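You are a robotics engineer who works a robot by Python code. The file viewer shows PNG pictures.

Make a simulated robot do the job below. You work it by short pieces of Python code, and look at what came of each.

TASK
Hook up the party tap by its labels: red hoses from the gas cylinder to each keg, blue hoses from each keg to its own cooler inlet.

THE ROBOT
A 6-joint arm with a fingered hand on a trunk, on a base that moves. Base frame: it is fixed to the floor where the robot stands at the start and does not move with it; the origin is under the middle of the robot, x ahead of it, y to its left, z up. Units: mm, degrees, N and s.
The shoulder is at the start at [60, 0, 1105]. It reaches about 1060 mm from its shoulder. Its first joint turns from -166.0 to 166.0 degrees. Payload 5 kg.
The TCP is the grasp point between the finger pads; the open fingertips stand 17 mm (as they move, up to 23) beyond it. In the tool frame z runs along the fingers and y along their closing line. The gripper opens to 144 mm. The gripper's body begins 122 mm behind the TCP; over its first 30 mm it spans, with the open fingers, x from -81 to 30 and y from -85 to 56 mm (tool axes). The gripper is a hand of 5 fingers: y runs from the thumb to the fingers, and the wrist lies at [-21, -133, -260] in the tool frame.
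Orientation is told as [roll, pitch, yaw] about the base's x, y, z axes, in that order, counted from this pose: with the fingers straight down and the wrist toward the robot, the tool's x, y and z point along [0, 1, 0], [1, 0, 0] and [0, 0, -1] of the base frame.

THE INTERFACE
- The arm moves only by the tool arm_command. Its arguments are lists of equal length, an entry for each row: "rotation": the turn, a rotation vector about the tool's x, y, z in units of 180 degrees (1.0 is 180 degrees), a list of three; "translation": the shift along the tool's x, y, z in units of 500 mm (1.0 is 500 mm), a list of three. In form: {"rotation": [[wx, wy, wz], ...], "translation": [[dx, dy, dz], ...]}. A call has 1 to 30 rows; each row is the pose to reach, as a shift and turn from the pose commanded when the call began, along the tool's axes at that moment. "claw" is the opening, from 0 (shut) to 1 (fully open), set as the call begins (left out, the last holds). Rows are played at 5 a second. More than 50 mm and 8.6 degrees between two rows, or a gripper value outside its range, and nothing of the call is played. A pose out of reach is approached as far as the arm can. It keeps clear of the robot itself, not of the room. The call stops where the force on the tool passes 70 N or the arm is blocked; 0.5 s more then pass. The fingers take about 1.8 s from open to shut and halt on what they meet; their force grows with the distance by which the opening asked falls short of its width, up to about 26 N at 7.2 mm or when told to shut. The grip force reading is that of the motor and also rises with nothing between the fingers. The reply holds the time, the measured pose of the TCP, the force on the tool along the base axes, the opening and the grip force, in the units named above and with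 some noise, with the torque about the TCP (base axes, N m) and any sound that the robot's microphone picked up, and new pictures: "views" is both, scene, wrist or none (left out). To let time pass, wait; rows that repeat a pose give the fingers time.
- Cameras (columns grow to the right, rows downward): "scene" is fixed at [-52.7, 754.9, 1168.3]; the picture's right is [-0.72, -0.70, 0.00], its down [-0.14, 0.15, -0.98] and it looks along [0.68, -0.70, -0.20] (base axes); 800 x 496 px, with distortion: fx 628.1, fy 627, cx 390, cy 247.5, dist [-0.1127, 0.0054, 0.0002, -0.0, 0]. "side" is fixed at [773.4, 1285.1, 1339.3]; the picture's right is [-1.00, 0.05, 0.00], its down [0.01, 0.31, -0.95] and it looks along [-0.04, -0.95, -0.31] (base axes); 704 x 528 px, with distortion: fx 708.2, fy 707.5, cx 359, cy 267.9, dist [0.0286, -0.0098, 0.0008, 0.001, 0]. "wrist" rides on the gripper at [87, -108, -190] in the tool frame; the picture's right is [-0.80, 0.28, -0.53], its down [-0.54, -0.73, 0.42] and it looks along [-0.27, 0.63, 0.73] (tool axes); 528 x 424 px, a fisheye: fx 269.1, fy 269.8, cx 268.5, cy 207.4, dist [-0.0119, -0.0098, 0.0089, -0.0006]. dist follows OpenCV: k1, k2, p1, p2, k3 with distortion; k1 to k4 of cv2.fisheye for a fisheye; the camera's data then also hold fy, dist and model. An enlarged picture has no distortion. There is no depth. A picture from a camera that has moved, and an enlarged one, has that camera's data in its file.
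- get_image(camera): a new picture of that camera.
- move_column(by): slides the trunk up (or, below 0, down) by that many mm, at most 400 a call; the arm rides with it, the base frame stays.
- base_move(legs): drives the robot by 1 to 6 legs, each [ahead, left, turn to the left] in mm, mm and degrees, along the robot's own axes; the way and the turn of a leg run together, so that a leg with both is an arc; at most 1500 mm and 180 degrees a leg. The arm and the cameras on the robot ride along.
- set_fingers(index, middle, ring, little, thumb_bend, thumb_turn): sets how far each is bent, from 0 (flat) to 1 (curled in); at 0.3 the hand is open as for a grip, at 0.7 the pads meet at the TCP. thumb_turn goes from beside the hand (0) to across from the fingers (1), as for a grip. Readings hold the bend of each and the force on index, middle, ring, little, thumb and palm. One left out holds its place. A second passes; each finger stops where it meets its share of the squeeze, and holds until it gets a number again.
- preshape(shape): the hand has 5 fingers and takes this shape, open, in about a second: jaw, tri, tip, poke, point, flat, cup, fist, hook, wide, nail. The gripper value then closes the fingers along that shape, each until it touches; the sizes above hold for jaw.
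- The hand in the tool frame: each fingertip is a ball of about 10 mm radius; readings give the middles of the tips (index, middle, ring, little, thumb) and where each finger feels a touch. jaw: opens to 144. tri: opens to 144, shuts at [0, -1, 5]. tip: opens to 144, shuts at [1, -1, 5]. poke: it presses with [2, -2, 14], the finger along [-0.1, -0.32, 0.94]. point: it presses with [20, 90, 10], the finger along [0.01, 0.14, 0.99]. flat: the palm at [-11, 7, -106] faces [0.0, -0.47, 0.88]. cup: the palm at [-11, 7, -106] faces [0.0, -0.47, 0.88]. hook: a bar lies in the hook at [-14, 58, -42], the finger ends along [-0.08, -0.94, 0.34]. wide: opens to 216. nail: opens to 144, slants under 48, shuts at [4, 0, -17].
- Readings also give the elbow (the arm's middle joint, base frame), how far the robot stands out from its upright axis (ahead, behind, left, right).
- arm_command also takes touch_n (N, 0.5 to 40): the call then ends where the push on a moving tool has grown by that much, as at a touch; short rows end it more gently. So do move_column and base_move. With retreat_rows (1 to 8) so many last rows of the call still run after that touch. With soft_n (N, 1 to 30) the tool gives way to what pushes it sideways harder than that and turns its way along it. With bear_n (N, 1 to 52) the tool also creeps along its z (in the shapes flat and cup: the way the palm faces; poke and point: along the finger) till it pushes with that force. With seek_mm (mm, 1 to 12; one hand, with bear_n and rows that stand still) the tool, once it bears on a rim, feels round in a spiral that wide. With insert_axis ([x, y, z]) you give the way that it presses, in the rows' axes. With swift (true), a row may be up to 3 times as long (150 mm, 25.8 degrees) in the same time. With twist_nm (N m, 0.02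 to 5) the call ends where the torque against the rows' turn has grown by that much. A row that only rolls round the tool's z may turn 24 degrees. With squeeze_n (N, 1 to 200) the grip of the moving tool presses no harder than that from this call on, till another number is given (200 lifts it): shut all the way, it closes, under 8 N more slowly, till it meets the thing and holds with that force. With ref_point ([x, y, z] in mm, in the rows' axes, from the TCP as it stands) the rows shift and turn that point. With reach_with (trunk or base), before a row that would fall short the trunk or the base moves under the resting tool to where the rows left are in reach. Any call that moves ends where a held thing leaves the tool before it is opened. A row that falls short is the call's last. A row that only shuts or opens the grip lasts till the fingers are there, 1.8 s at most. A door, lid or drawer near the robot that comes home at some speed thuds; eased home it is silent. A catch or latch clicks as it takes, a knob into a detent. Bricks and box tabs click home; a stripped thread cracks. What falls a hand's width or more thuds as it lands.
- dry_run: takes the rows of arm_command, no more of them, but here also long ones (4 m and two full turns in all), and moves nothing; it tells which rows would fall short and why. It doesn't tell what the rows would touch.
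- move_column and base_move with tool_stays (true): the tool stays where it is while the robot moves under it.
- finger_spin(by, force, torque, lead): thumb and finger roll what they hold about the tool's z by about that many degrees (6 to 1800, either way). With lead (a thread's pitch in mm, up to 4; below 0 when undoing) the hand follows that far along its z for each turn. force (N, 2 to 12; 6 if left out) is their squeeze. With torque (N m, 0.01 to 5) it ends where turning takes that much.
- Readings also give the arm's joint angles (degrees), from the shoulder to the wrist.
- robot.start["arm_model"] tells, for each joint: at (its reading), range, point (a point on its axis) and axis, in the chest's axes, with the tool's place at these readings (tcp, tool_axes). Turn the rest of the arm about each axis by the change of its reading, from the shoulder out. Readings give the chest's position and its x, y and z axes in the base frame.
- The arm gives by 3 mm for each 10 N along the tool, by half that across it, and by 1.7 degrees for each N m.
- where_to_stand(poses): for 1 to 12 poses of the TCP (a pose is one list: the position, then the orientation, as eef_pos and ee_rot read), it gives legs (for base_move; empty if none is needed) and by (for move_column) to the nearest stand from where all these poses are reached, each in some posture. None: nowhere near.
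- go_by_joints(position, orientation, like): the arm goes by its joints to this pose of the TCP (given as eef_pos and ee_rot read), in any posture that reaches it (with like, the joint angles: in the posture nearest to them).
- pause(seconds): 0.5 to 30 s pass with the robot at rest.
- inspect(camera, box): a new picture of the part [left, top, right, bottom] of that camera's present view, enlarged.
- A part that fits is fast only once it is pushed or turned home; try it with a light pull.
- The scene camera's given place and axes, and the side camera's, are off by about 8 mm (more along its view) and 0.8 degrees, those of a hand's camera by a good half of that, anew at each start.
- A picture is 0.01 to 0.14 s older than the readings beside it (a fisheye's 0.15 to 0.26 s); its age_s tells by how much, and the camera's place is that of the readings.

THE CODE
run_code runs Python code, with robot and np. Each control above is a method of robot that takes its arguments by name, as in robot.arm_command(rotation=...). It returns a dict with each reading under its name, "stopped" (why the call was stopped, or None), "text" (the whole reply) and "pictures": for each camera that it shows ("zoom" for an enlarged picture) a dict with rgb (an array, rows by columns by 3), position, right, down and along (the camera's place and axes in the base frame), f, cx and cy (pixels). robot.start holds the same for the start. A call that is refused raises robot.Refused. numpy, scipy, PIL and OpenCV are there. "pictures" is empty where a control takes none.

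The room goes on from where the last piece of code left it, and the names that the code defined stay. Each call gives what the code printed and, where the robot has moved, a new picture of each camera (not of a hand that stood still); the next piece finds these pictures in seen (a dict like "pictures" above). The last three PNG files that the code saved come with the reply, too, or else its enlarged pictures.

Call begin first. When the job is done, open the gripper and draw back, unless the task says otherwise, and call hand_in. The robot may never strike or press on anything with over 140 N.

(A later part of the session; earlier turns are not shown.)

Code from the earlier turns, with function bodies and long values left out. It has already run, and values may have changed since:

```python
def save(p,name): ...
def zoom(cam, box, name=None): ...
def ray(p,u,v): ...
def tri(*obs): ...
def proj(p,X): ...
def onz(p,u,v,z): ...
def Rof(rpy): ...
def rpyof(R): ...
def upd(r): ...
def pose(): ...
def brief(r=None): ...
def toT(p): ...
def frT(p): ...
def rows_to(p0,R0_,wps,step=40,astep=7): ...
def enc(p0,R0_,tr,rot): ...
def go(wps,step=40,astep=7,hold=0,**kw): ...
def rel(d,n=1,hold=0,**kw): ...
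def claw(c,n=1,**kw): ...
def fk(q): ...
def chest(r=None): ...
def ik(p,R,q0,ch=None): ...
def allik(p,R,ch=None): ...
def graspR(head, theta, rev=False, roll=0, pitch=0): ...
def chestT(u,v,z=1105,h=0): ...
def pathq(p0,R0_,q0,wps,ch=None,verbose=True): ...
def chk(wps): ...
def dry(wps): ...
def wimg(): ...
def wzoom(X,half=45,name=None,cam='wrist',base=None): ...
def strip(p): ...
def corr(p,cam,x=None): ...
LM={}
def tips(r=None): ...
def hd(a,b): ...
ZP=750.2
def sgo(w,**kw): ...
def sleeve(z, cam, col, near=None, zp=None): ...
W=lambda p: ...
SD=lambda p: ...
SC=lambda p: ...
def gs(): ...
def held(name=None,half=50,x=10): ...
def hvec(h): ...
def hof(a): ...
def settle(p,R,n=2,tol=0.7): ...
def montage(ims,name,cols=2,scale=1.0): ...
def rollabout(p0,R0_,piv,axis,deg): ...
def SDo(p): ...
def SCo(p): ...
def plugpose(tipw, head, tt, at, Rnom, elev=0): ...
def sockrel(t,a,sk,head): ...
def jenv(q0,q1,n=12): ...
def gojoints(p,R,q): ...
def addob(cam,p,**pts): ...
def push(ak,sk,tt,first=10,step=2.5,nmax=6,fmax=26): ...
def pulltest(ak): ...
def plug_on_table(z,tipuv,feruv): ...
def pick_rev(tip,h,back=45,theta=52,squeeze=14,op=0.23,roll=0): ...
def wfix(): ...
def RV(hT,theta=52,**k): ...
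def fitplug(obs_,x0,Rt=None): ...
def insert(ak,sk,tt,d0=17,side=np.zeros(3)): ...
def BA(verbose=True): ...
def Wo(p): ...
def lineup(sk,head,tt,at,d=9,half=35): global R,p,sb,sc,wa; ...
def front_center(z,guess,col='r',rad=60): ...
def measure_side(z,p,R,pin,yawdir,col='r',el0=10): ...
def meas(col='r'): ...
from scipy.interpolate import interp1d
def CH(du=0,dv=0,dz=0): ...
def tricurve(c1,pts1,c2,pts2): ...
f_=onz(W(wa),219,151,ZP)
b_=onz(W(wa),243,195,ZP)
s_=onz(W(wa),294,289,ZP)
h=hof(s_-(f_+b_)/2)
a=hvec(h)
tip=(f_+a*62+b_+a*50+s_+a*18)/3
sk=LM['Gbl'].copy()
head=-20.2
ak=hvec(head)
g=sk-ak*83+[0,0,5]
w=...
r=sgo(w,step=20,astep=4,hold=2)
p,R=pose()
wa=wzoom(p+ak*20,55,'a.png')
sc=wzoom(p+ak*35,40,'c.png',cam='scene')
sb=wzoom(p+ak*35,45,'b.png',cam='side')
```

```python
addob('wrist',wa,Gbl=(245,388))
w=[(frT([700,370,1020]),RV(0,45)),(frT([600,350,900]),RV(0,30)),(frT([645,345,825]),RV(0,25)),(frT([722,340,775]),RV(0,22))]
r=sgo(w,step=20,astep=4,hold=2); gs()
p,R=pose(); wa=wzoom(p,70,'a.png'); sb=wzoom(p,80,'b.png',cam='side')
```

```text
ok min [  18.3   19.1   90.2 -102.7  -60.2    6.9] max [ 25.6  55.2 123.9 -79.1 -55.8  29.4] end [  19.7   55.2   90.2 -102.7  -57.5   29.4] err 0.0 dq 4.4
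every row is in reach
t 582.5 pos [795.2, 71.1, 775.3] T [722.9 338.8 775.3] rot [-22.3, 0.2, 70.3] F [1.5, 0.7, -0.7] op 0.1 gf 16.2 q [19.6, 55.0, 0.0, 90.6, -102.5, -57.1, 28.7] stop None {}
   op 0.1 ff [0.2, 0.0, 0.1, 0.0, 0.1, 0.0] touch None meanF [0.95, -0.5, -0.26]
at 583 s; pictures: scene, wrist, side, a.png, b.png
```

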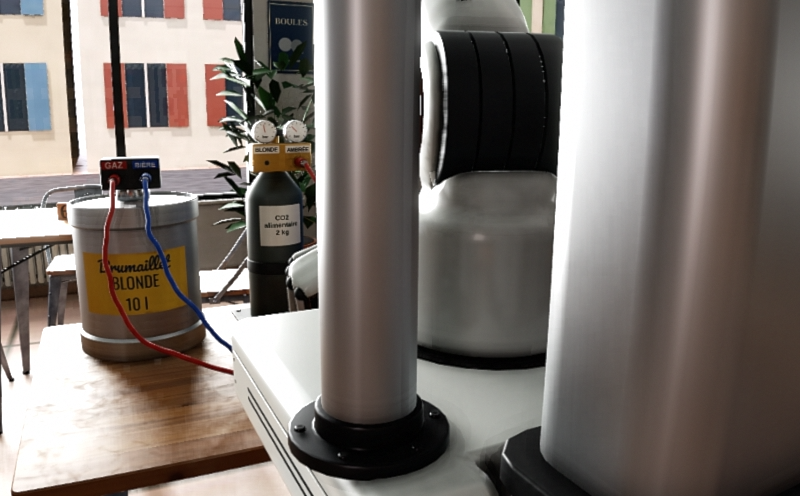

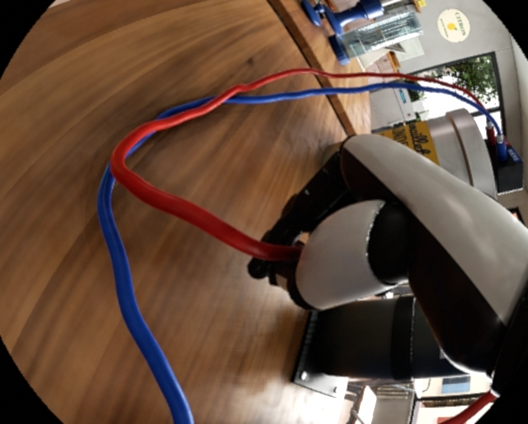

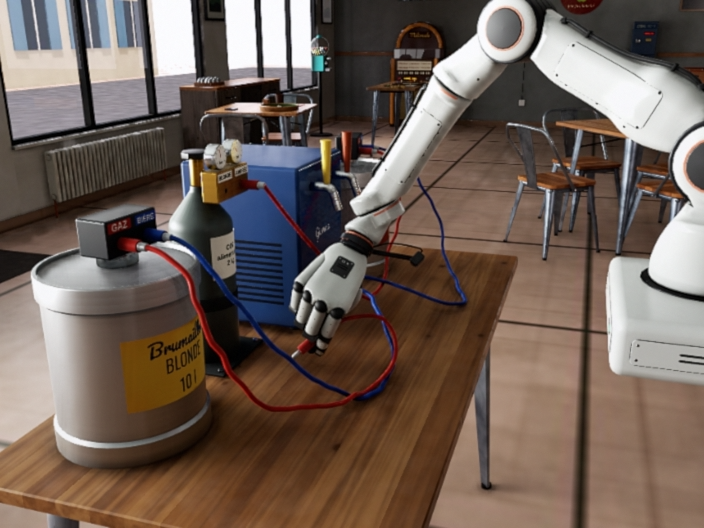

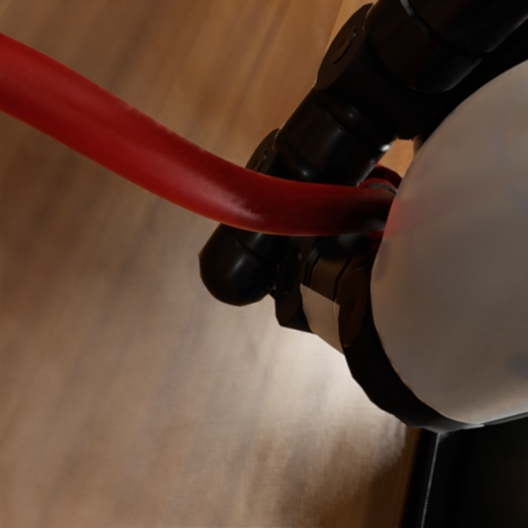

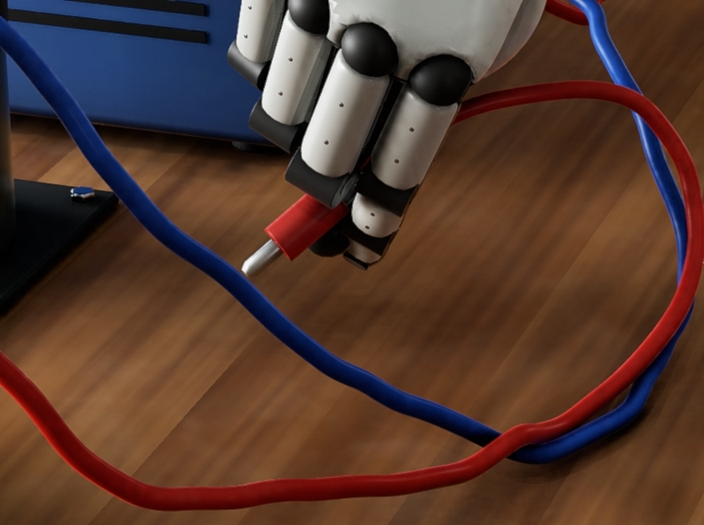

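```python
r=rel([0,0,-16],n=5,touch_n=2.5); brief()
r=claw(0.3,n=5); gs()
r=rel([0,0,20],n=3,hold=1)
p,R=pose(); wa=wzoom(p,90,'a.png'); sb=wzoom(p,80,'b.png',cam='side')
```

```text
t 583.7 pos [796.4, 72.4, 773.7] T [723.6 340.4 773.7] rot [-22.3, 0.2, 70.3] F [0.0, -0.4, 0.0] op 0.1 gf 17.0 q [19.6, 55.1, 0.0, 90.5, -102.5, -57.1, 28.7] stop stopped in row 2: the held thing left the tool; the commanded pose is now the measured one {}
   op 43.7 ff [0.0, 0.0, 0.1, 0.1, 0.0, 0.1] touch None meanF [0.04, -0.02, -0.25]
at 587 s; pictures: scene, wrist, side, a.png, b.png
```

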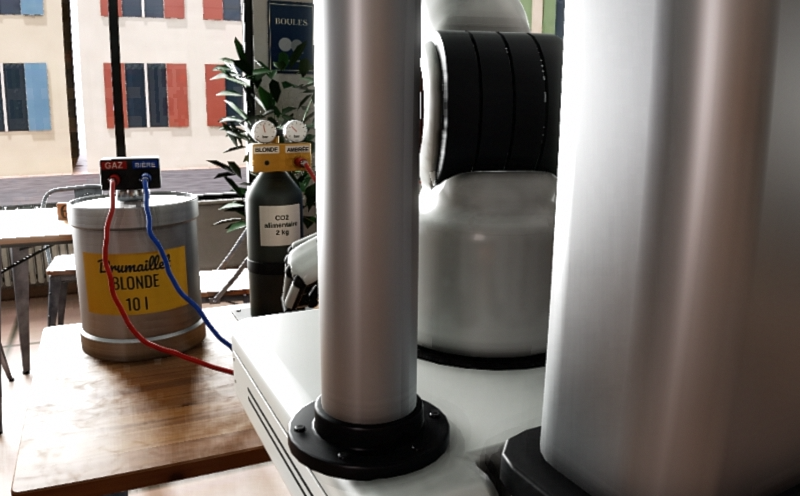

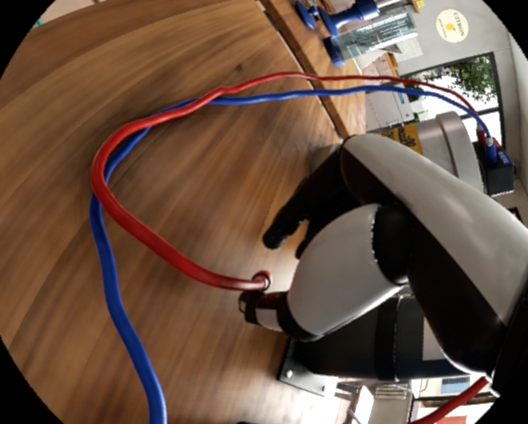

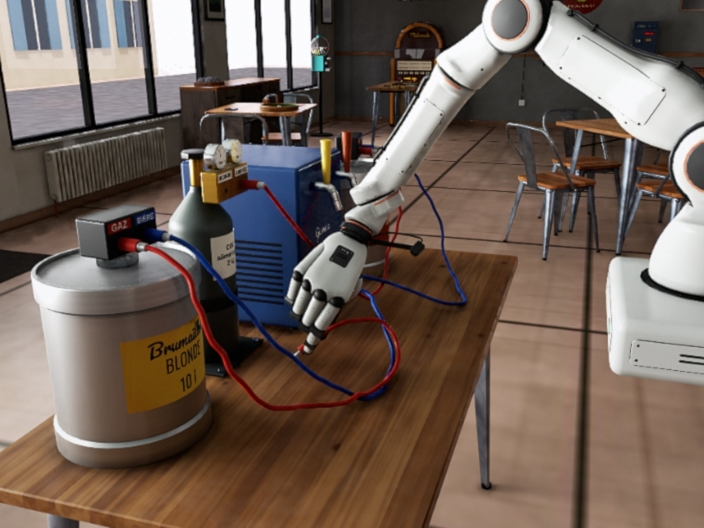

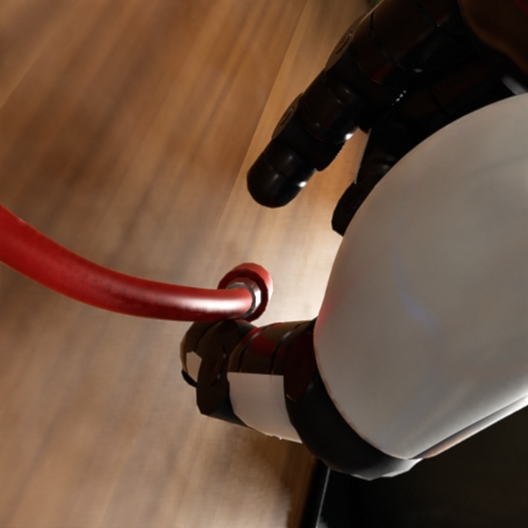

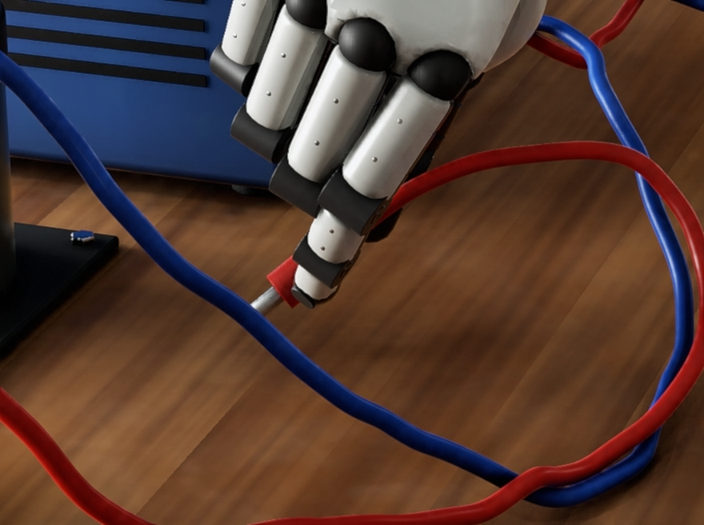

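```python
r=sgo([(frT([720,322,800]),RV(0,22)),(frT([705,322,880]),RV(0,35))],step=12,astep=4,hold=3)
p,R=pose(); X=frT([720,330,760]); wa=wzoom(X,90,'a.png'); sb=wzoom(X,80,'b.png',cam='side')
```

```text
ok min [  21.4   39.    90.5 -104.6  -59.9   12.3] max [ 24.3  52.6 106.3 -91.6 -58.8  32.2] end [ 24.3  39.  106.3 -91.6 -59.3  12.3] err 0.0 dq 4.3
every row is in reach
t 589.3 pos [772.8, 60.8, 880.3] T [705.4 321.4 880.3] rot [-35.0, 0.0, 70.0] F [-0.5, 0.1, -0.3] op 43.7 gf 0.0 q [24.2, 38.9, 0.0, 106.5, -91.6, -59.2, 12.1] stop None {}
at 589 s; pictures: scene, wrist, side, a.png, b.png
```

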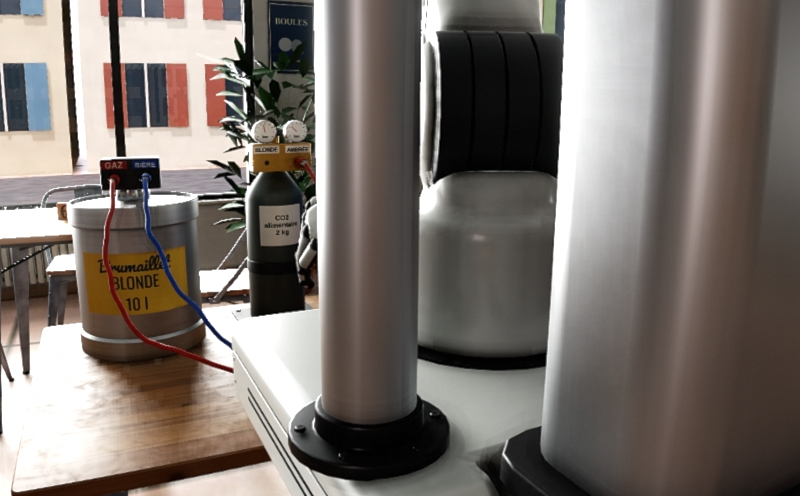

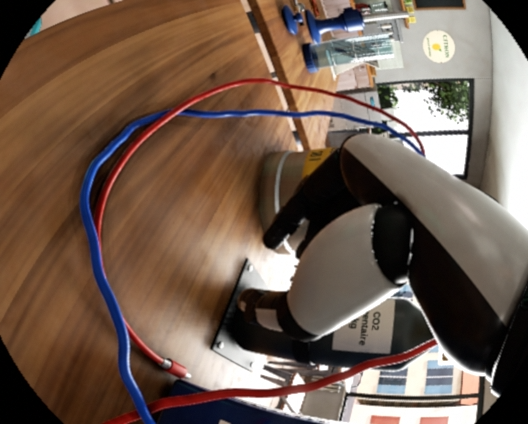

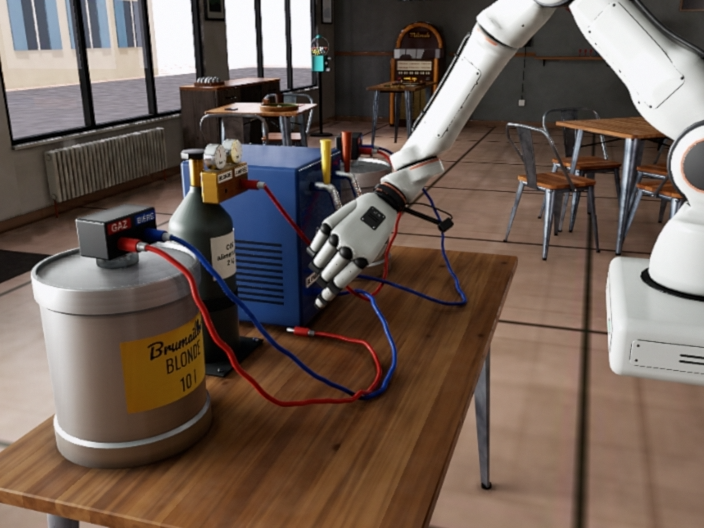

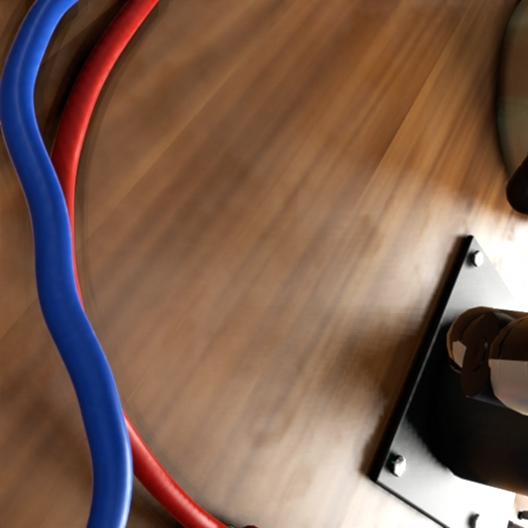

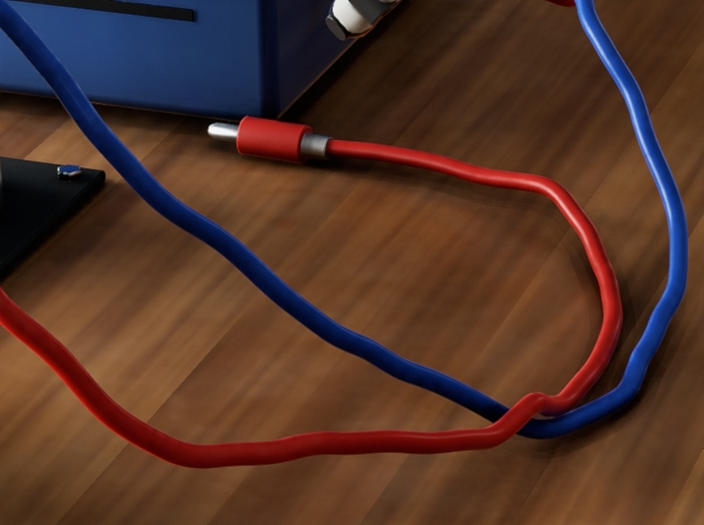

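```python
tB=onz(SD(sb),209,129,ZP); fB=onz(SD(sb),327,147,ZP); hB=hof(tB-fB); print(toT(tB),toT(fB),hB+20)
for uv in [(380,152),(440,163),(490,177),(545,186),(580,225),(605,280),(610,325),(595,365),(565,398),(535,402),(495,436),(400,440)]: print('R2',uv,toT(onz(SD(sb),*uv,744.5)).round())
wi=wimg(); d_=robot.get_image(camera='side')['pictures']['side']
print('B1'); Q=tricurve(W(wi),[(140,405),(124,370),(120,330),(101,275),(89,220),(92,170),(120,138),(160,116),(220,114),(280,113)],SD(d_),[(358,291),(372,298),(378,314),(388,332),(395,355),(393,370),(382,390),(368,396),(355,394),(330,385),(305,369),(285,352)])
print('R1'); Q=tricurve(W(wi),[(110,422),(150,407),(200,396),(280,391),(340,374),(400,356)],SD(d_),[(263,186),(285,212),(305,238),(325,262),(345,282),(365,297),(378,290)])
```

```text
[835.3 211.9 750.2] [774.1 215.5 750.2] -3.3263553324917154
R2 (380, 152) [753. 201. 744.]
R2 (440, 163) [722. 205. 744.]
R2 (490, 177) [694. 214. 744.]
R2 (545, 186) [667. 216. 744.]
R2 (580, 225) [640. 251. 744.]
R2 (605, 280) [614. 302. 744.]
R2 (610, 325) [601. 342. 744.]
R2 (595, 365) [597. 378. 744.]
R2 (565, 398) [601. 408. 744.]
R2 (535, 402) [611. 415. 744.]
R2 (495, 436) [618. 446. 744.]
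R2 (400, 440) [652. 459. 744.]
B1
(140, 405) [683.6 172.8 833.4] e 3.1 table [774.8 149.  744.5]
(124, 370) [656.8 194.8 832.9] e 2.8 table [731.6 184.  744.5]
(120, 330) [643.6 219.4 827.1] e 2.5 table [704.1 222.6 744.5]
(101, 275) [620.9 246.6 806.6] e 2.4 table [653.3 258.2 744.5]
(89, 220) [596.5 277.1 785.4] e 1.3 table [610.6 290.2 744.5]
(92, 170) [580.7 326.2 744. ] e 0.1 table [580.6 325.9 744.5]
(120, 138) [576.8 369.6 750.9] e 0.2 table [578.1 373.9 744.5]
(160, 116) [589.8 432.7 751.4] e 0.2 table [591.6 439.3 744.5]
(220, 114) [631.3 490.2 788.2] e 1.8 table [654.3 551.8 744.5]
(280, 113) [670.6 540.9 844.9] e 3.5 table [772.7 775.9 744.5]
R1
(110, 422) [667.1 150.3 828.6] e 2.5 table [741.8 116.5 744.5]
(150, 407) [692.3 173.9 835.4] e 3.1 table [792.  150.  744.5]
(200, 396) [709.7 199.4 861.9] e 3.8 table [882.8 186.2 744.5]
(280, 391) [743.  223.8 908.7] e 5.3 table [1206.1  246.3  744.5]
(340, 374) [762.5 249.2 949.3] e 6.5 table [2113.5  455.8  744.5]
(400, 356) [788.5 274.7 999.2] e 8.0 table [-3828.6  -813.7   744.5]
at 589 s; pictures: none, as the robot has not moved
```

```python
wa=zoom('wrist',[120,40,400,180],'a.png'); sb=zoom('side',[190,290,410,455],'b.png'); sc=zoom('scene',[90,270,250,390],'c.png')
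print(wa['rgb'].shape,sb['rgb'].shape,sc['rgb'].shape)
```

```text
(528, 528, 3) (525, 704, 3) (499, 800, 3)
at 589 s; pictures: a.png, b.png, c.png
```

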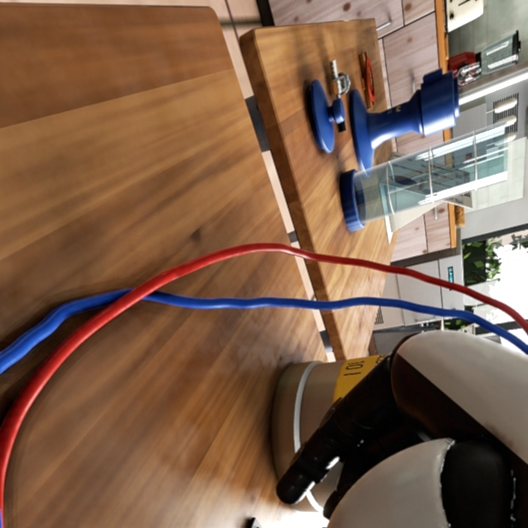

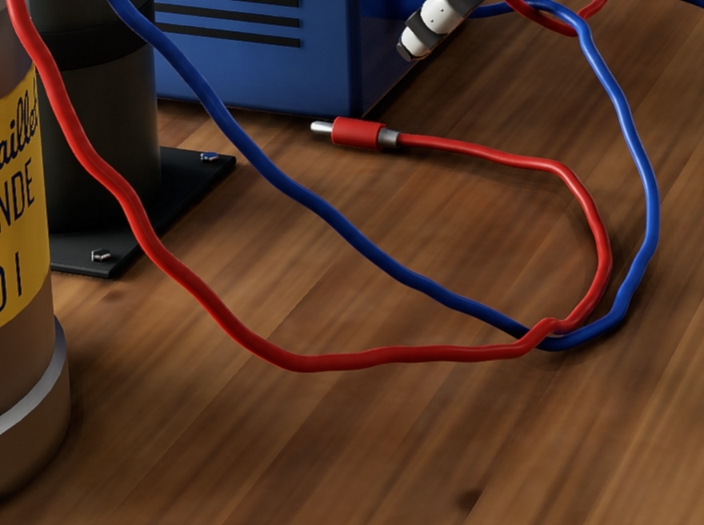

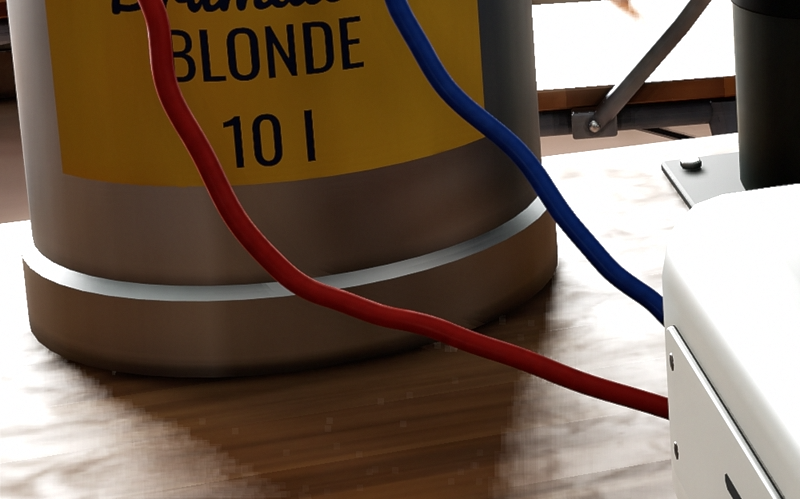

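```python
def tricurve(c1,pts1,c2,pts2):
    sp=np.array(pts2,float); f=interp1d(np.arange(len(sp)),sp,axis=0); S=f(np.linspace(0,len(sp)-1,400)); out=[]
    for uv in pts1:
        o,d=ray(c1,*uv); best=None
        for s in S:
            o2,d2=ray(c2,*s); A=np.stack([d,-d2],1); k=np.linalg.lstsq(A,o2-o,rcond=None)[0]; q=o+d*k[0]; e=np.linalg.norm(q-o2-d2*k[1])
            if best is None or e<best[0]: best=(e,q)
        out.append(best[1]); print(uv,toT(best[1]),'e %.1f'%best[0])
    return np.array(out)
sR=[(20,20),(50,85),(85,155),(125,195),(150,245),(195,285),(240,335),(295,363),(340,361),(400,354),(460,354),(515,351),(550,326),(570,325),(595,295),(604,255),(590,210),(560,168),(510,161),(450,146),(400,139)]
sBl=[(120,5),(160,40),(205,95),(245,150),(280,182),(325,210),(365,248),(405,275),(450,298),(500,322),(550,343),(600,330),(625,298),(650,235),(645,180),(620,105),(590,45)]
print('R2 scene/side'); Q2=tricurve(SC(sc),[(155,20),(175,105),(215,180),(255,245),(300,285),(360,308),(420,324),(500,351),(580,382),(660,405)],SD(sb),sR)
print('R2 wrist/side'); Q2w=tricurve(W(wa),[(10,430),(50,367),(100,320),(140,292),(180,271),(225,254),(270,247),(320,258),(380,267)],SD(sb),sR)
print('B1 scene/side'); Q1=tricurve(SC(sc),[(405,20),(450,95),(510,145),(560,212),(610,270),(655,305)],SD(sb),sBl)
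print('B1 wrist/side'); Q1w=tricurve(W(wa),[(10,357),(60,315),(110,298),(190,303),(260,302),(320,305)],SD(sb),sBl)
```

```text
R2 scene/side
(155, 20) [552.7 678.5 964.3] e 0.1
(175, 105) [705.2 672.7 894. ] e 0.1
(215, 180) [688.2 661.6 867.6] e 0.3
(255, 245) [517.1 656.3 896.7] e 0.2
(300, 285) [657.9 636.6 832. ] e 0.0
(360, 308) [625.6 618.7 831.3] e 0.0
(420, 324) [630.9 597.8 819.7] e 0.0
(500, 351) [623.1 571.  807.3] e 0.0
(580, 382) [583.9 548.6 805.8] e 0.0
(660, 405) [607.  516.  781.8] e 0.1
R2 wrist/side
(10, 430) [623.6 333.9 700.5] e 0.0
(50, 367) [598.8 363.3 742. ] e 0.0
(100, 320) [594.7 411.2 752. ] e 0.1
(140, 292) [595.1 448.6 763.7] e 0.1
(180, 271) [600.5 491.  774.2] e 0.0
(225, 254) [610.2 537.4 792.4] e 0.5
(270, 247) [628.3 585.1 813.9] e 0.0
(320, 258) [669.9 643.6 839.4] e 0.4
(380, 267) [706.8 672.9 895.2] e 0.5
B1 scene/side
(405, 20) [521.6 606.2 963.8] e 0.2
(450, 95) [694.4 574.4 888.6] e 0.1
(510, 145) [684.2 554.4 868.4] e 0.2
(560, 212) [518.9 562.  893.4] e 0.0
(610, 270) [652.6 523.9 822.1] e 0.2
(655, 305) [644.1 508.9 808. ] e 0.0
B1 wrist/side
(10, 357) [576.  336.3 763.2] e 0.0
(60, 315) [577.9 389.4 748.9] e 0.0
(110, 298) [588.6 432.2 750.5] e 0.0
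(190, 303) [584.7 371.3 861.2] e 0.3
(260, 302) [596.1 380.8 892.7] e 0.1
(320, 305) [679.4 547.2 859.3] e 0.2
at 589 s; pictures: none, as the robot has not moved
```

```python
w=[(frT([660,400,930]),RV(25,45)),(frT([615,560,900]),RV(70,50)),(frT([619,566,850]),RV(70,50))]
r=sgo(w,step=30,astep=6,hold=2,claw=0.25)
X=frT([620,566,805]); wa=wzoom(X,70,'a.png'); sb=wzoom(X,60,'b.png',cam='side'); sc=wzoom(X,70,'c.png',cam='scene')
print(proj(W(wa),X),proj(SD(sb),X),proj(SC(sc),X))
```

```text
ok min [   5.4   34.3   89.6 -101.9 -100.    -3.1] max [ 24.2  54.5 110.1 -91.7 -61.4  11.1] end [   5.4   54.5   89.6 -101.9  -96.6   -3.1] err 0.0 dq 2.2
every row is in reach
t 592.9 pos [773.4, 321.1, 849.1] T [616.9 566.3 849.1] rot [-50.1, 0.2, 140.1] F [0.8, 0.8, -0.6] op 32.4 gf 0.1 q [5.3, 54.4, 0.0, 90.1, -102.0, -96.1, -3.8] stop None {}
[279.8 251.3] [346.5 234.7] [396.7 230.5]
at 593 s; pictures: scene, wrist, side, a.png, b.png, c.png
```

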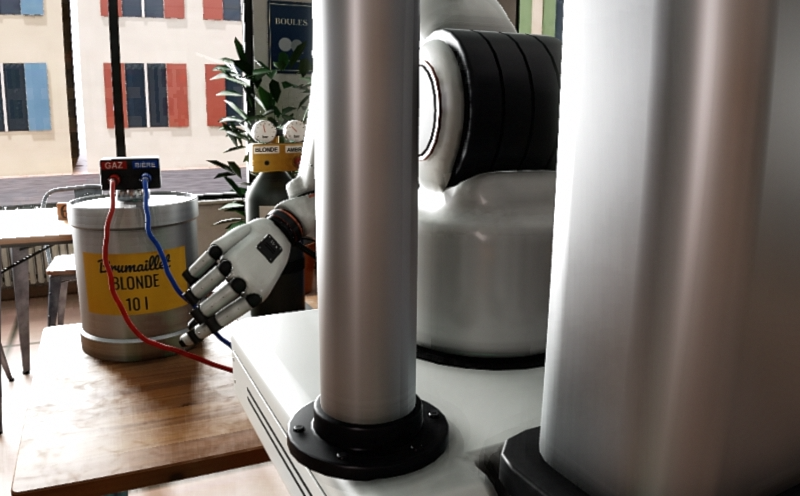

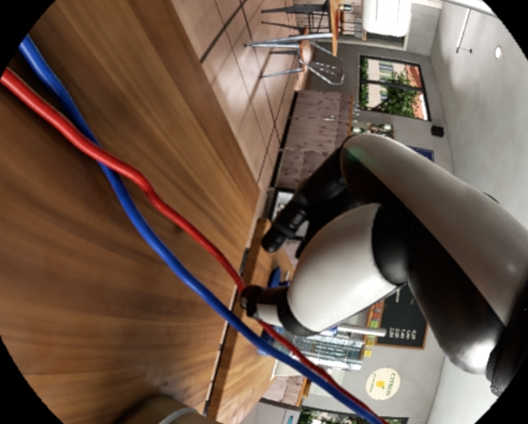

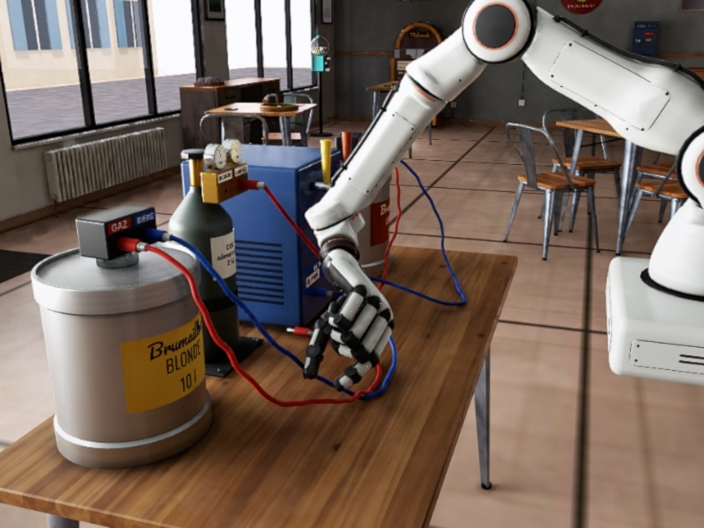

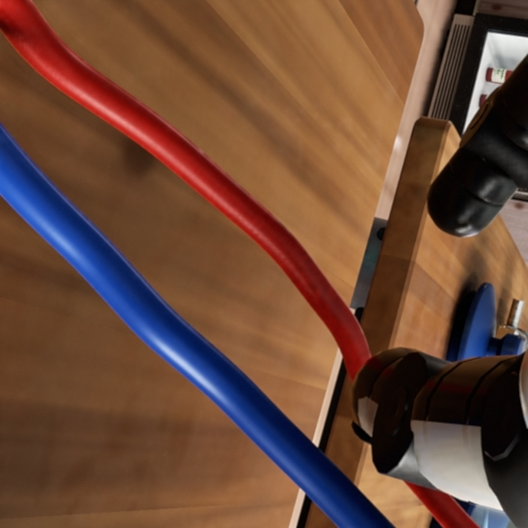

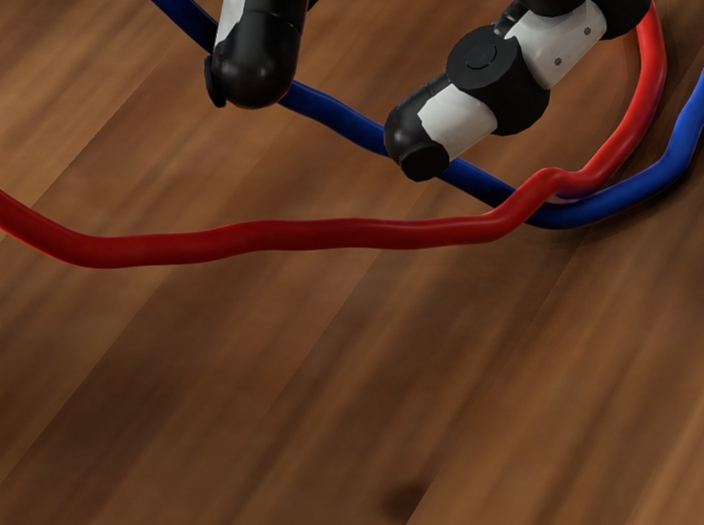

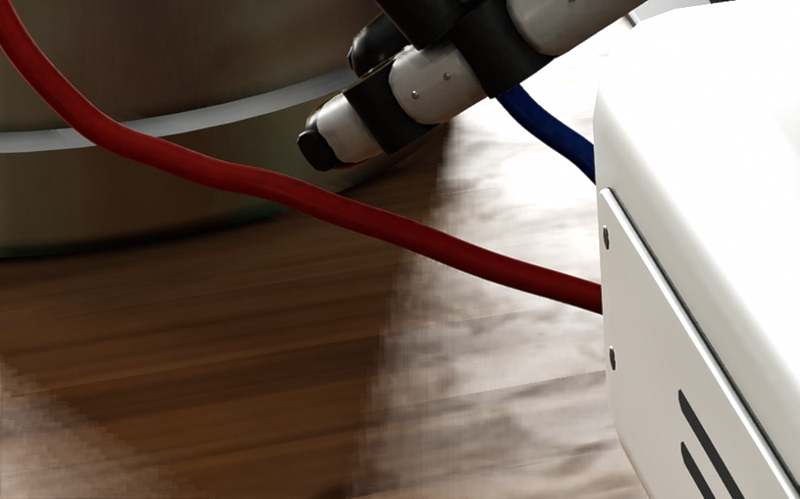

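```python
r=sgo([(frT([620,566,803]),RV(70,50))],step=15,hold=2); settle(frT([620,566,803]),RV(70,50),n=1,tol=1.2)
r=claw(0.0,n=6,squeeze_n=8); brief(); gs(); print(r['fingertips'][0],r['fingertips'][4])
p,R=pose(); wa=wzoom(p,60,'a.png')
r=sgo([(frT([560,630,850]),RV(85,50))],step=10,astep=3,hold=2); gs()
sb=zoom('side',[230,290,450,455],'b.png')
```

```text
ok min [   5.4   56.3   86.6 -102.5  -95.3   -6.6] max [   5.4   60.6   89.3 -102.2  -94.    -5. ] end [   5.4   60.6   86.6 -102.5  -94.    -6.6] err 0.0 dq 2.1
every row is in reach
t 594.3 pos [776.1, 319.6, 802.8] T [620.  565.8 802.8] rot [-50.0, 0.0, 140.0] F [-0.7, 0.1, -0.4] op 32.4 gf 0.0 q [5.4, 60.6, 0.0, 86.4, -102.5, -94.1, -6.4] stop None {}
t 596.8 pos [776.1, 319.6, 802.8] T [620.  565.8 802.8] rot [-50.0, 0.0, 140.0] F [0.0, 0.9, -0.6] op 0.0 gf 8.1 q [5.4, 60.6, 0.0, 86.4, -102.5, -94.1, -6.4] stop None {}
   op 0.0 ff [0.0, 0.0, 0.0, 0.0, 0.0, 0.0] touch None meanF [0.12, -0.11, -0.06]
[2.0, 6.5, 6.6] [0.4, -14.9, 5.5]
 ok min [  -3.2   53.7   87.6 -105.4  -99.2   -6.5] max [   4.1   59.4   91.4 -103.2  -94.8   -5.3] end [  -3.2   53.7   91.4 -105.4  -99.2   -5.3] err 0.0 dq 1.6
every row is in reach
t 599.4 pos [742.9, 400.3, 850.9] T [561.2 630.2 850.9] rot [-49.8, -0.4, 154.9] F [-0.9, 0.1, 0.5] op 0.0 gf 7.8 q [-3.3, 54.1, 0.0, 90.8, -105.2, -99.7, -4.3] stop None {}
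   op 0.0 ff [0.0, 0.0, 0.0, 0.0, 0.1, 0.1] touch None meanF [0.01, 0.1, 0.15]
at 599 s; pictures: scene, wrist, side, a.png, b.png
```

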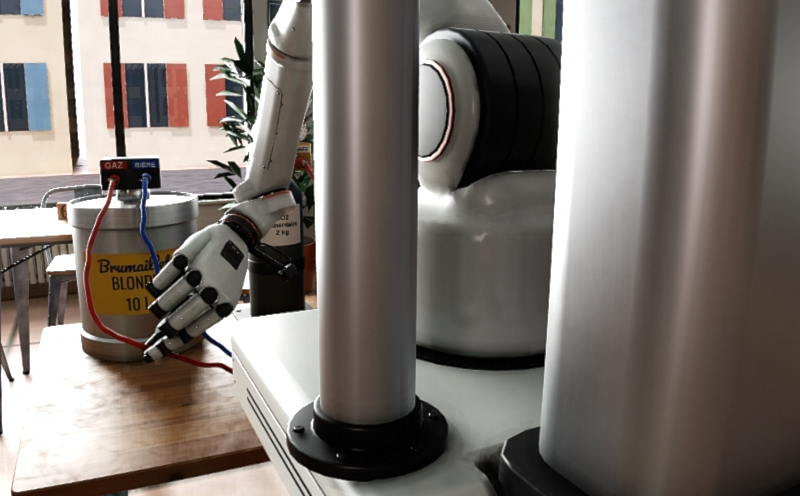

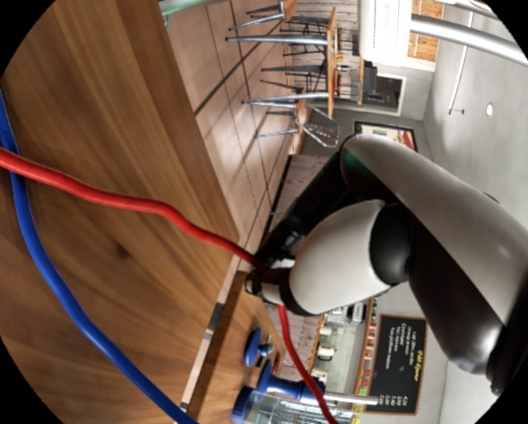

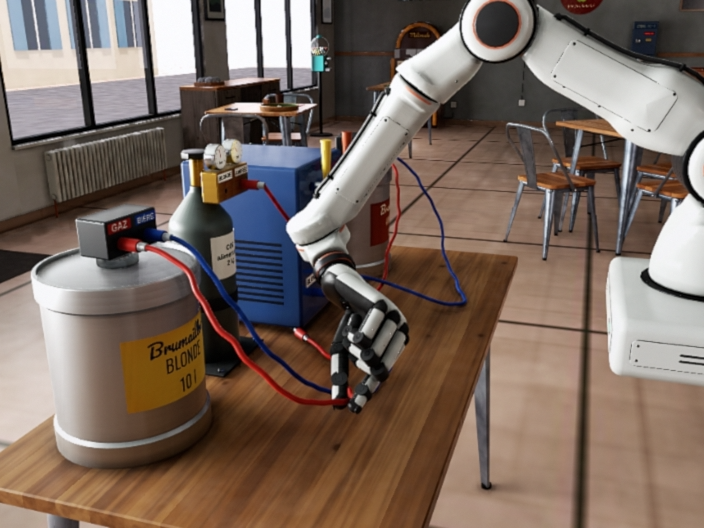

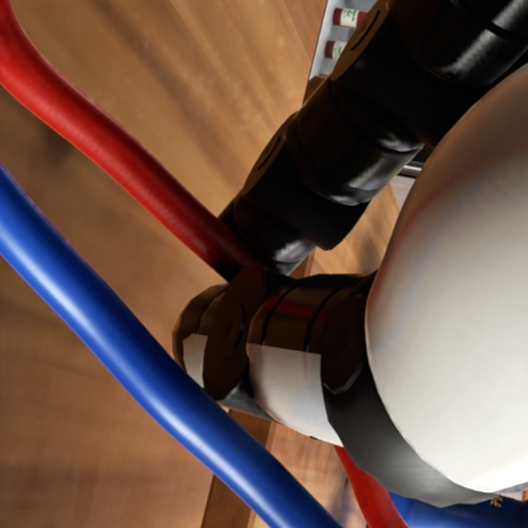

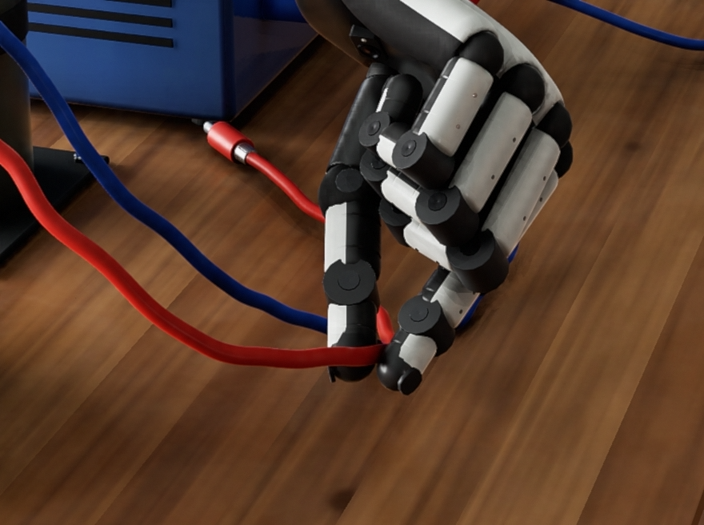

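```python
r=sgo([(frT([520,735,920]),RV(95,50))],step=12,astep=3,hold=2,touch_n=3); gs()
sb=zoom('side',[230,290,450,455],'b.png')
```

```text
ok min [ -15.8   46.9   91.2 -104.8 -104.4   -3.6] max [  -5.    52.7   92.  -101.6 -100.2    3.2] end [ -15.8   46.9   91.2 -101.6 -104.4    3.2] err 0.0 dq 1.8
every row is in reach
t 605.2 pos [739.3, 513.5, 919.8] T [519.1 735.4 919.8] rot [-50.1, 0.3, 164.9] F [-0.1, -0.1, 0.1] op 0.0 gf 8.4 q [-15.8, 46.8, 0.0, 91.5, -101.7, -103.9, 2.7] stop None {}
   op 0.0 ff [0.1, 0.0, 0.1, 0.0, 0.0, 0.1] touch None meanF [-0.18, 0.11, 0.27]
at 605 s; pictures: scene, wrist, side, b.png
```

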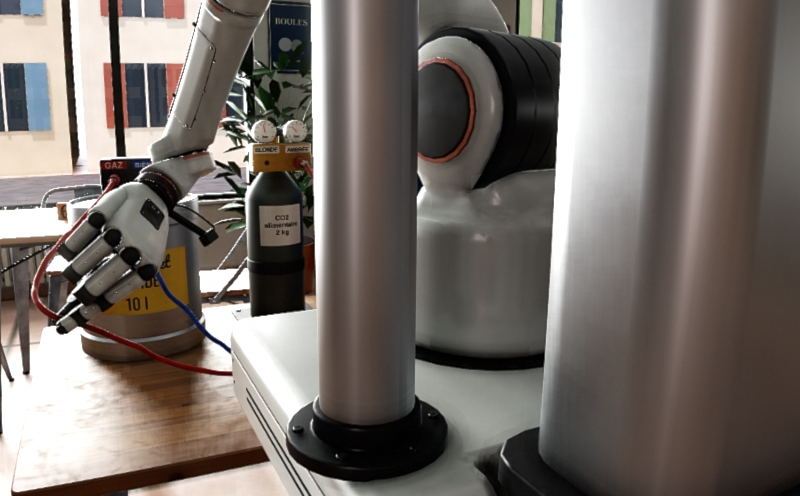

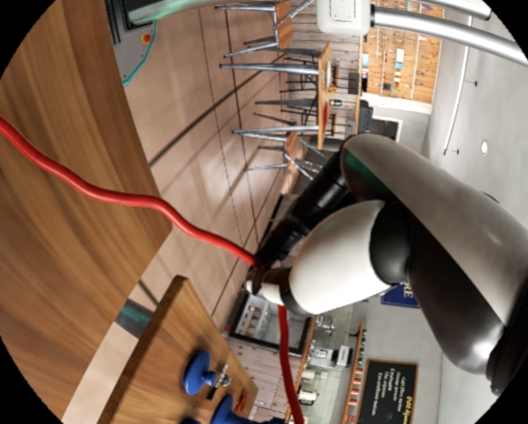

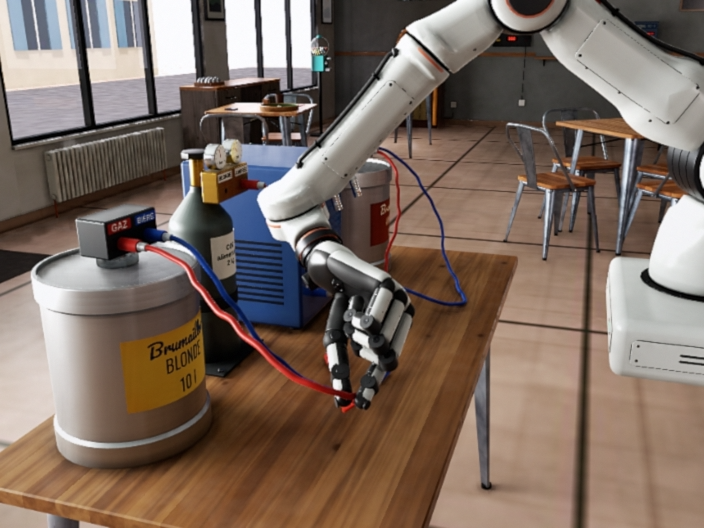

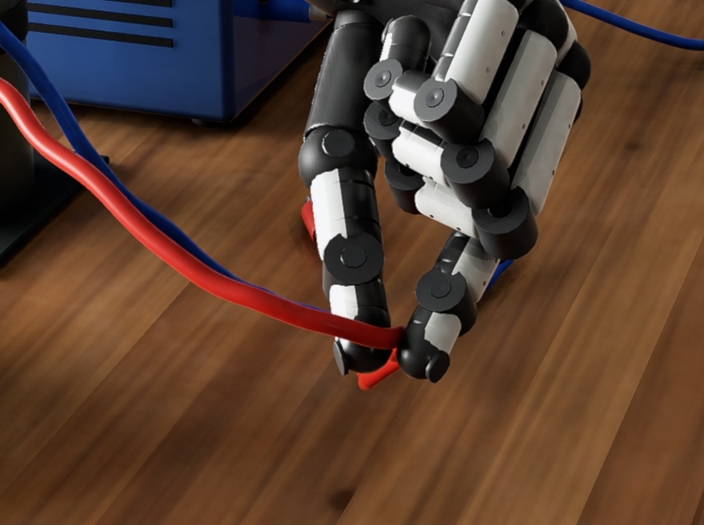

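```python
r=sgo([(frT([570,700,845]),RV(85,50))],step=12,astep=3,hold=1)
r=claw(0.3,n=5)
r=sgo([(frT([565,680,930]),RV(80,50)),(frT([620,480,980]),RV(20,52)),(frT([690,350,900]),RV(-30,52))],step=30,astep=6,hold=2,claw=0.3)
X=frT([690,330,750]); sb=wzoom(X,70,'b.png',cam='side'); wa=wzoom(X,70,'a.png')
```

```text
ok min [ -14.6   48.5   86.9 -101.9 -102.4   -2.1] max [  -9.9   56.3   91.  -101.5  -97.2    1.4] end [  -9.9   56.3   86.9 -101.5  -97.2   -2.1] err 0.0 dq 2.0
every row is in reach
t 607.4 pos [775.1, 460.6, 842.6] T [570.8 697.9 842.6] rot [-50.1, 0.0, 155.3] F [0.4, 0.6, -0.8] op 0.0 gf 8.3 q [-9.9, 56.6, 0.0, 86.5, -101.5, -97.6, -2.0] stop None {}
 ok min [  -9.3   19.9   88.9 -101.3  -98.7  -40.8] max [ 17.2  53.9 135.4 -17.1 -53.8   2.3] end [ 11.5  29.5 134.  -17.1 -53.8 -40.8] err 0.0 dq 4.6
every row is in reach
t 615.0 pos [767.9, 94.2, 901.0] T [689.4 351.2 901. ] rot [-51.7, 0.2, 39.9] F [0.8, 0.1, -0.6] op 42.6 gf 0.0 q [10.9, 29.0, 0.0, 134.1, -16.8, -52.8, -41.0] stop None {}
at 615 s; pictures: scene, wrist, side, b.png, a.png
```

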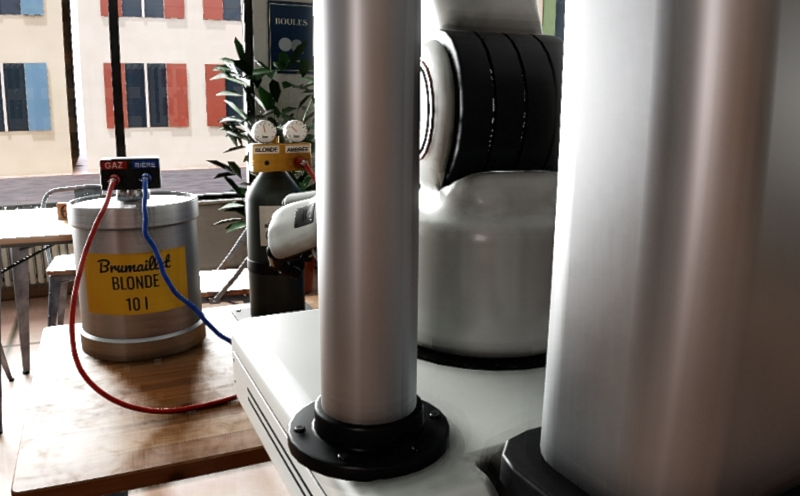

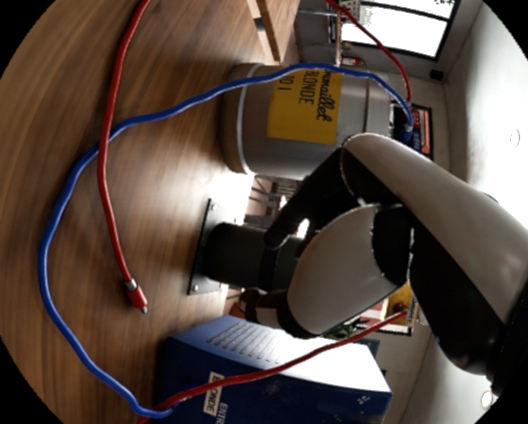

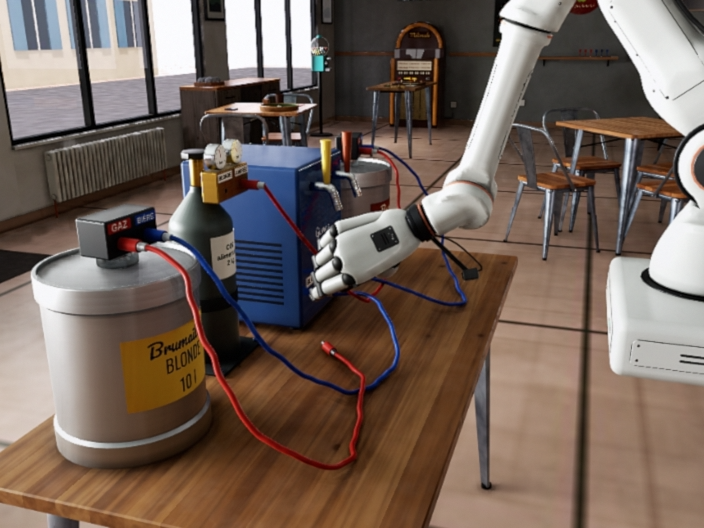

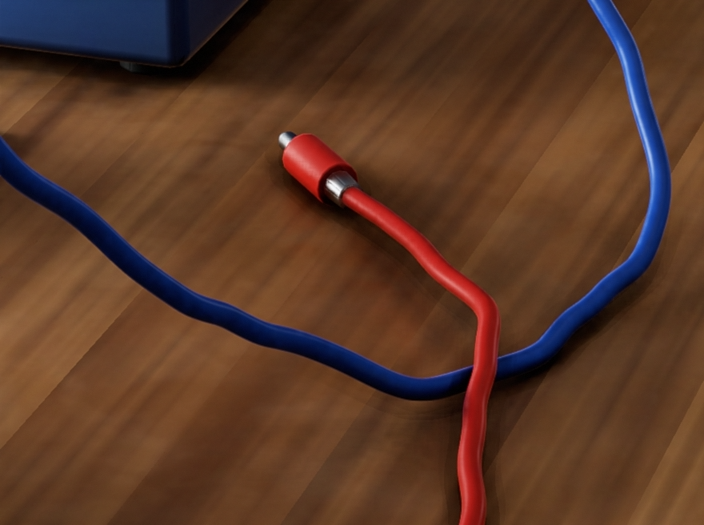

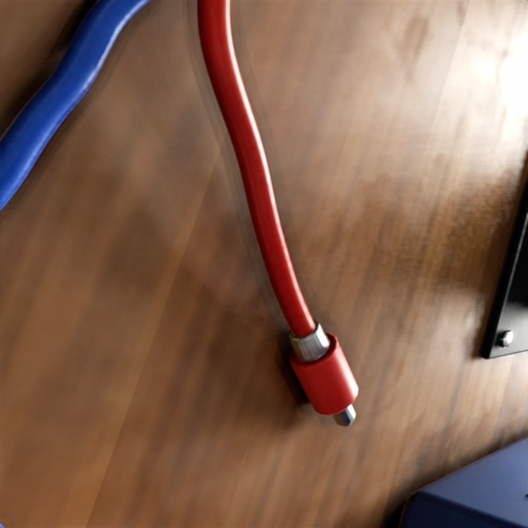

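```python
BA(False)
tB=onz(SD(sb),284,137,ZP); fB=onz(SD(sb),346,193,ZP); hB=hof(tB-fB); print(toT(tB),toT(fB),hB+20)
tip,h=plug_on_table(wa,(346,420),(305,334)); print(toT(tip),h+20)
g0=tip-hvec(h)*43; g0[2]=754; Rp=graspR(h,54,True)
HP=np.array([[0,27,5],[0,-27,4],[0,-45,-30],[10,-60,-70],[20,-70,-110],[10,75,-45],[-12,45,-30],[-50,45,-60],[92,-120,-205],[-21,-133,-260]])
print(toT(HP@Rp.T+g0).round())
wi=wimg(); d_=robot.get_image(camera='side')['pictures']['side']
Q=tricurve(W(wi),[(150,412),(125,395),(92,365),(62,325),(44,280),(46,240),(70,185)],SD(d_),[(358,291),(374,298),(384,314),(393,332),(398,348),(395,366),(380,381),(368,388),(355,393)])
```

```text
stn 2 [-1.6  0.1  0.4]
stn 3 [-0.3  1.3 -0.2]
stn 4 [-0.2  1.7 -0. ]
stn 5 [-0.7  1.6 -0.1]
wrist K2beer [-1.1  0.4]
wrist Gam [1.3 0.2]
wrist B1Ltip [-1.   0.1]
wrist B1Ltip [ 0.3 -1.1]
cost 8.796878094531152 51
[743.3 251.4 750.2] [702.6 293.4 750.2] -45.90604150939954
tip [739.8 253.8 750.2] fer [700.  294.3 750.2] len 56.8 head -65.5
[741.6 251.9 750.2] -45.519544053913435
[[734. 299. 751.]
 [694. 261. 752.]
 [662. 268. 772.]
 [625. 285. 787.]
 [591. 305. 802.]
 [735. 365. 772.]
 [732. 326. 781.]
 [730. 328. 830.]
 [472. 355. 800.]
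 [478. 331. 924.]]
(150, 412) [656.3 182.4 829.4] e 0.1
(125, 395) [634.4 205.3 815. ] e 0.1
(92, 365) [609.1 235.8 797.1] e 0.3
(62, 325) [588.3 267.5 780.1] e 0.2
(44, 280) [621.4 274.6 691.8] e 0.0
(46, 240) [584.7 325.9 745.3] e 0.0
(70, 185) [597.8 375.  742.6] e 0.0
at 615 s; pictures: none, as the robot has not moved
```

```python
g=tip-hvec(h)*43; g[2]=825
r=sgo([(g,graspR(h,54,True))],step=30,astep=5,hold=2,claw=0.21)
wa=wzoom(tip-hvec(h)*35,45,'a.png')
```

```text
ok min [ 10.8  31.4 126.  -12.6 -61.8 -47.9] max [ 11.1  44.6 133.3   7.3 -54.4 -42.7] end [ 10.8  44.6 126.    7.3 -61.8 -47.9] err 0.0 dq 4.4
every row is in reach
t 616.4 pos [764.8, 22.5, 825.2] T [711.  282.7 825.2] rot [-54.0, -0.1, 24.6] F [-0.1, -0.6, -0.1] op 29.2 gf 0.1 q [10.8, 44.8, 0.0, 125.9, 7.1, -62.0, -47.8] stop None {}
at 616 s; pictures: scene, wrist, side, a.png
```

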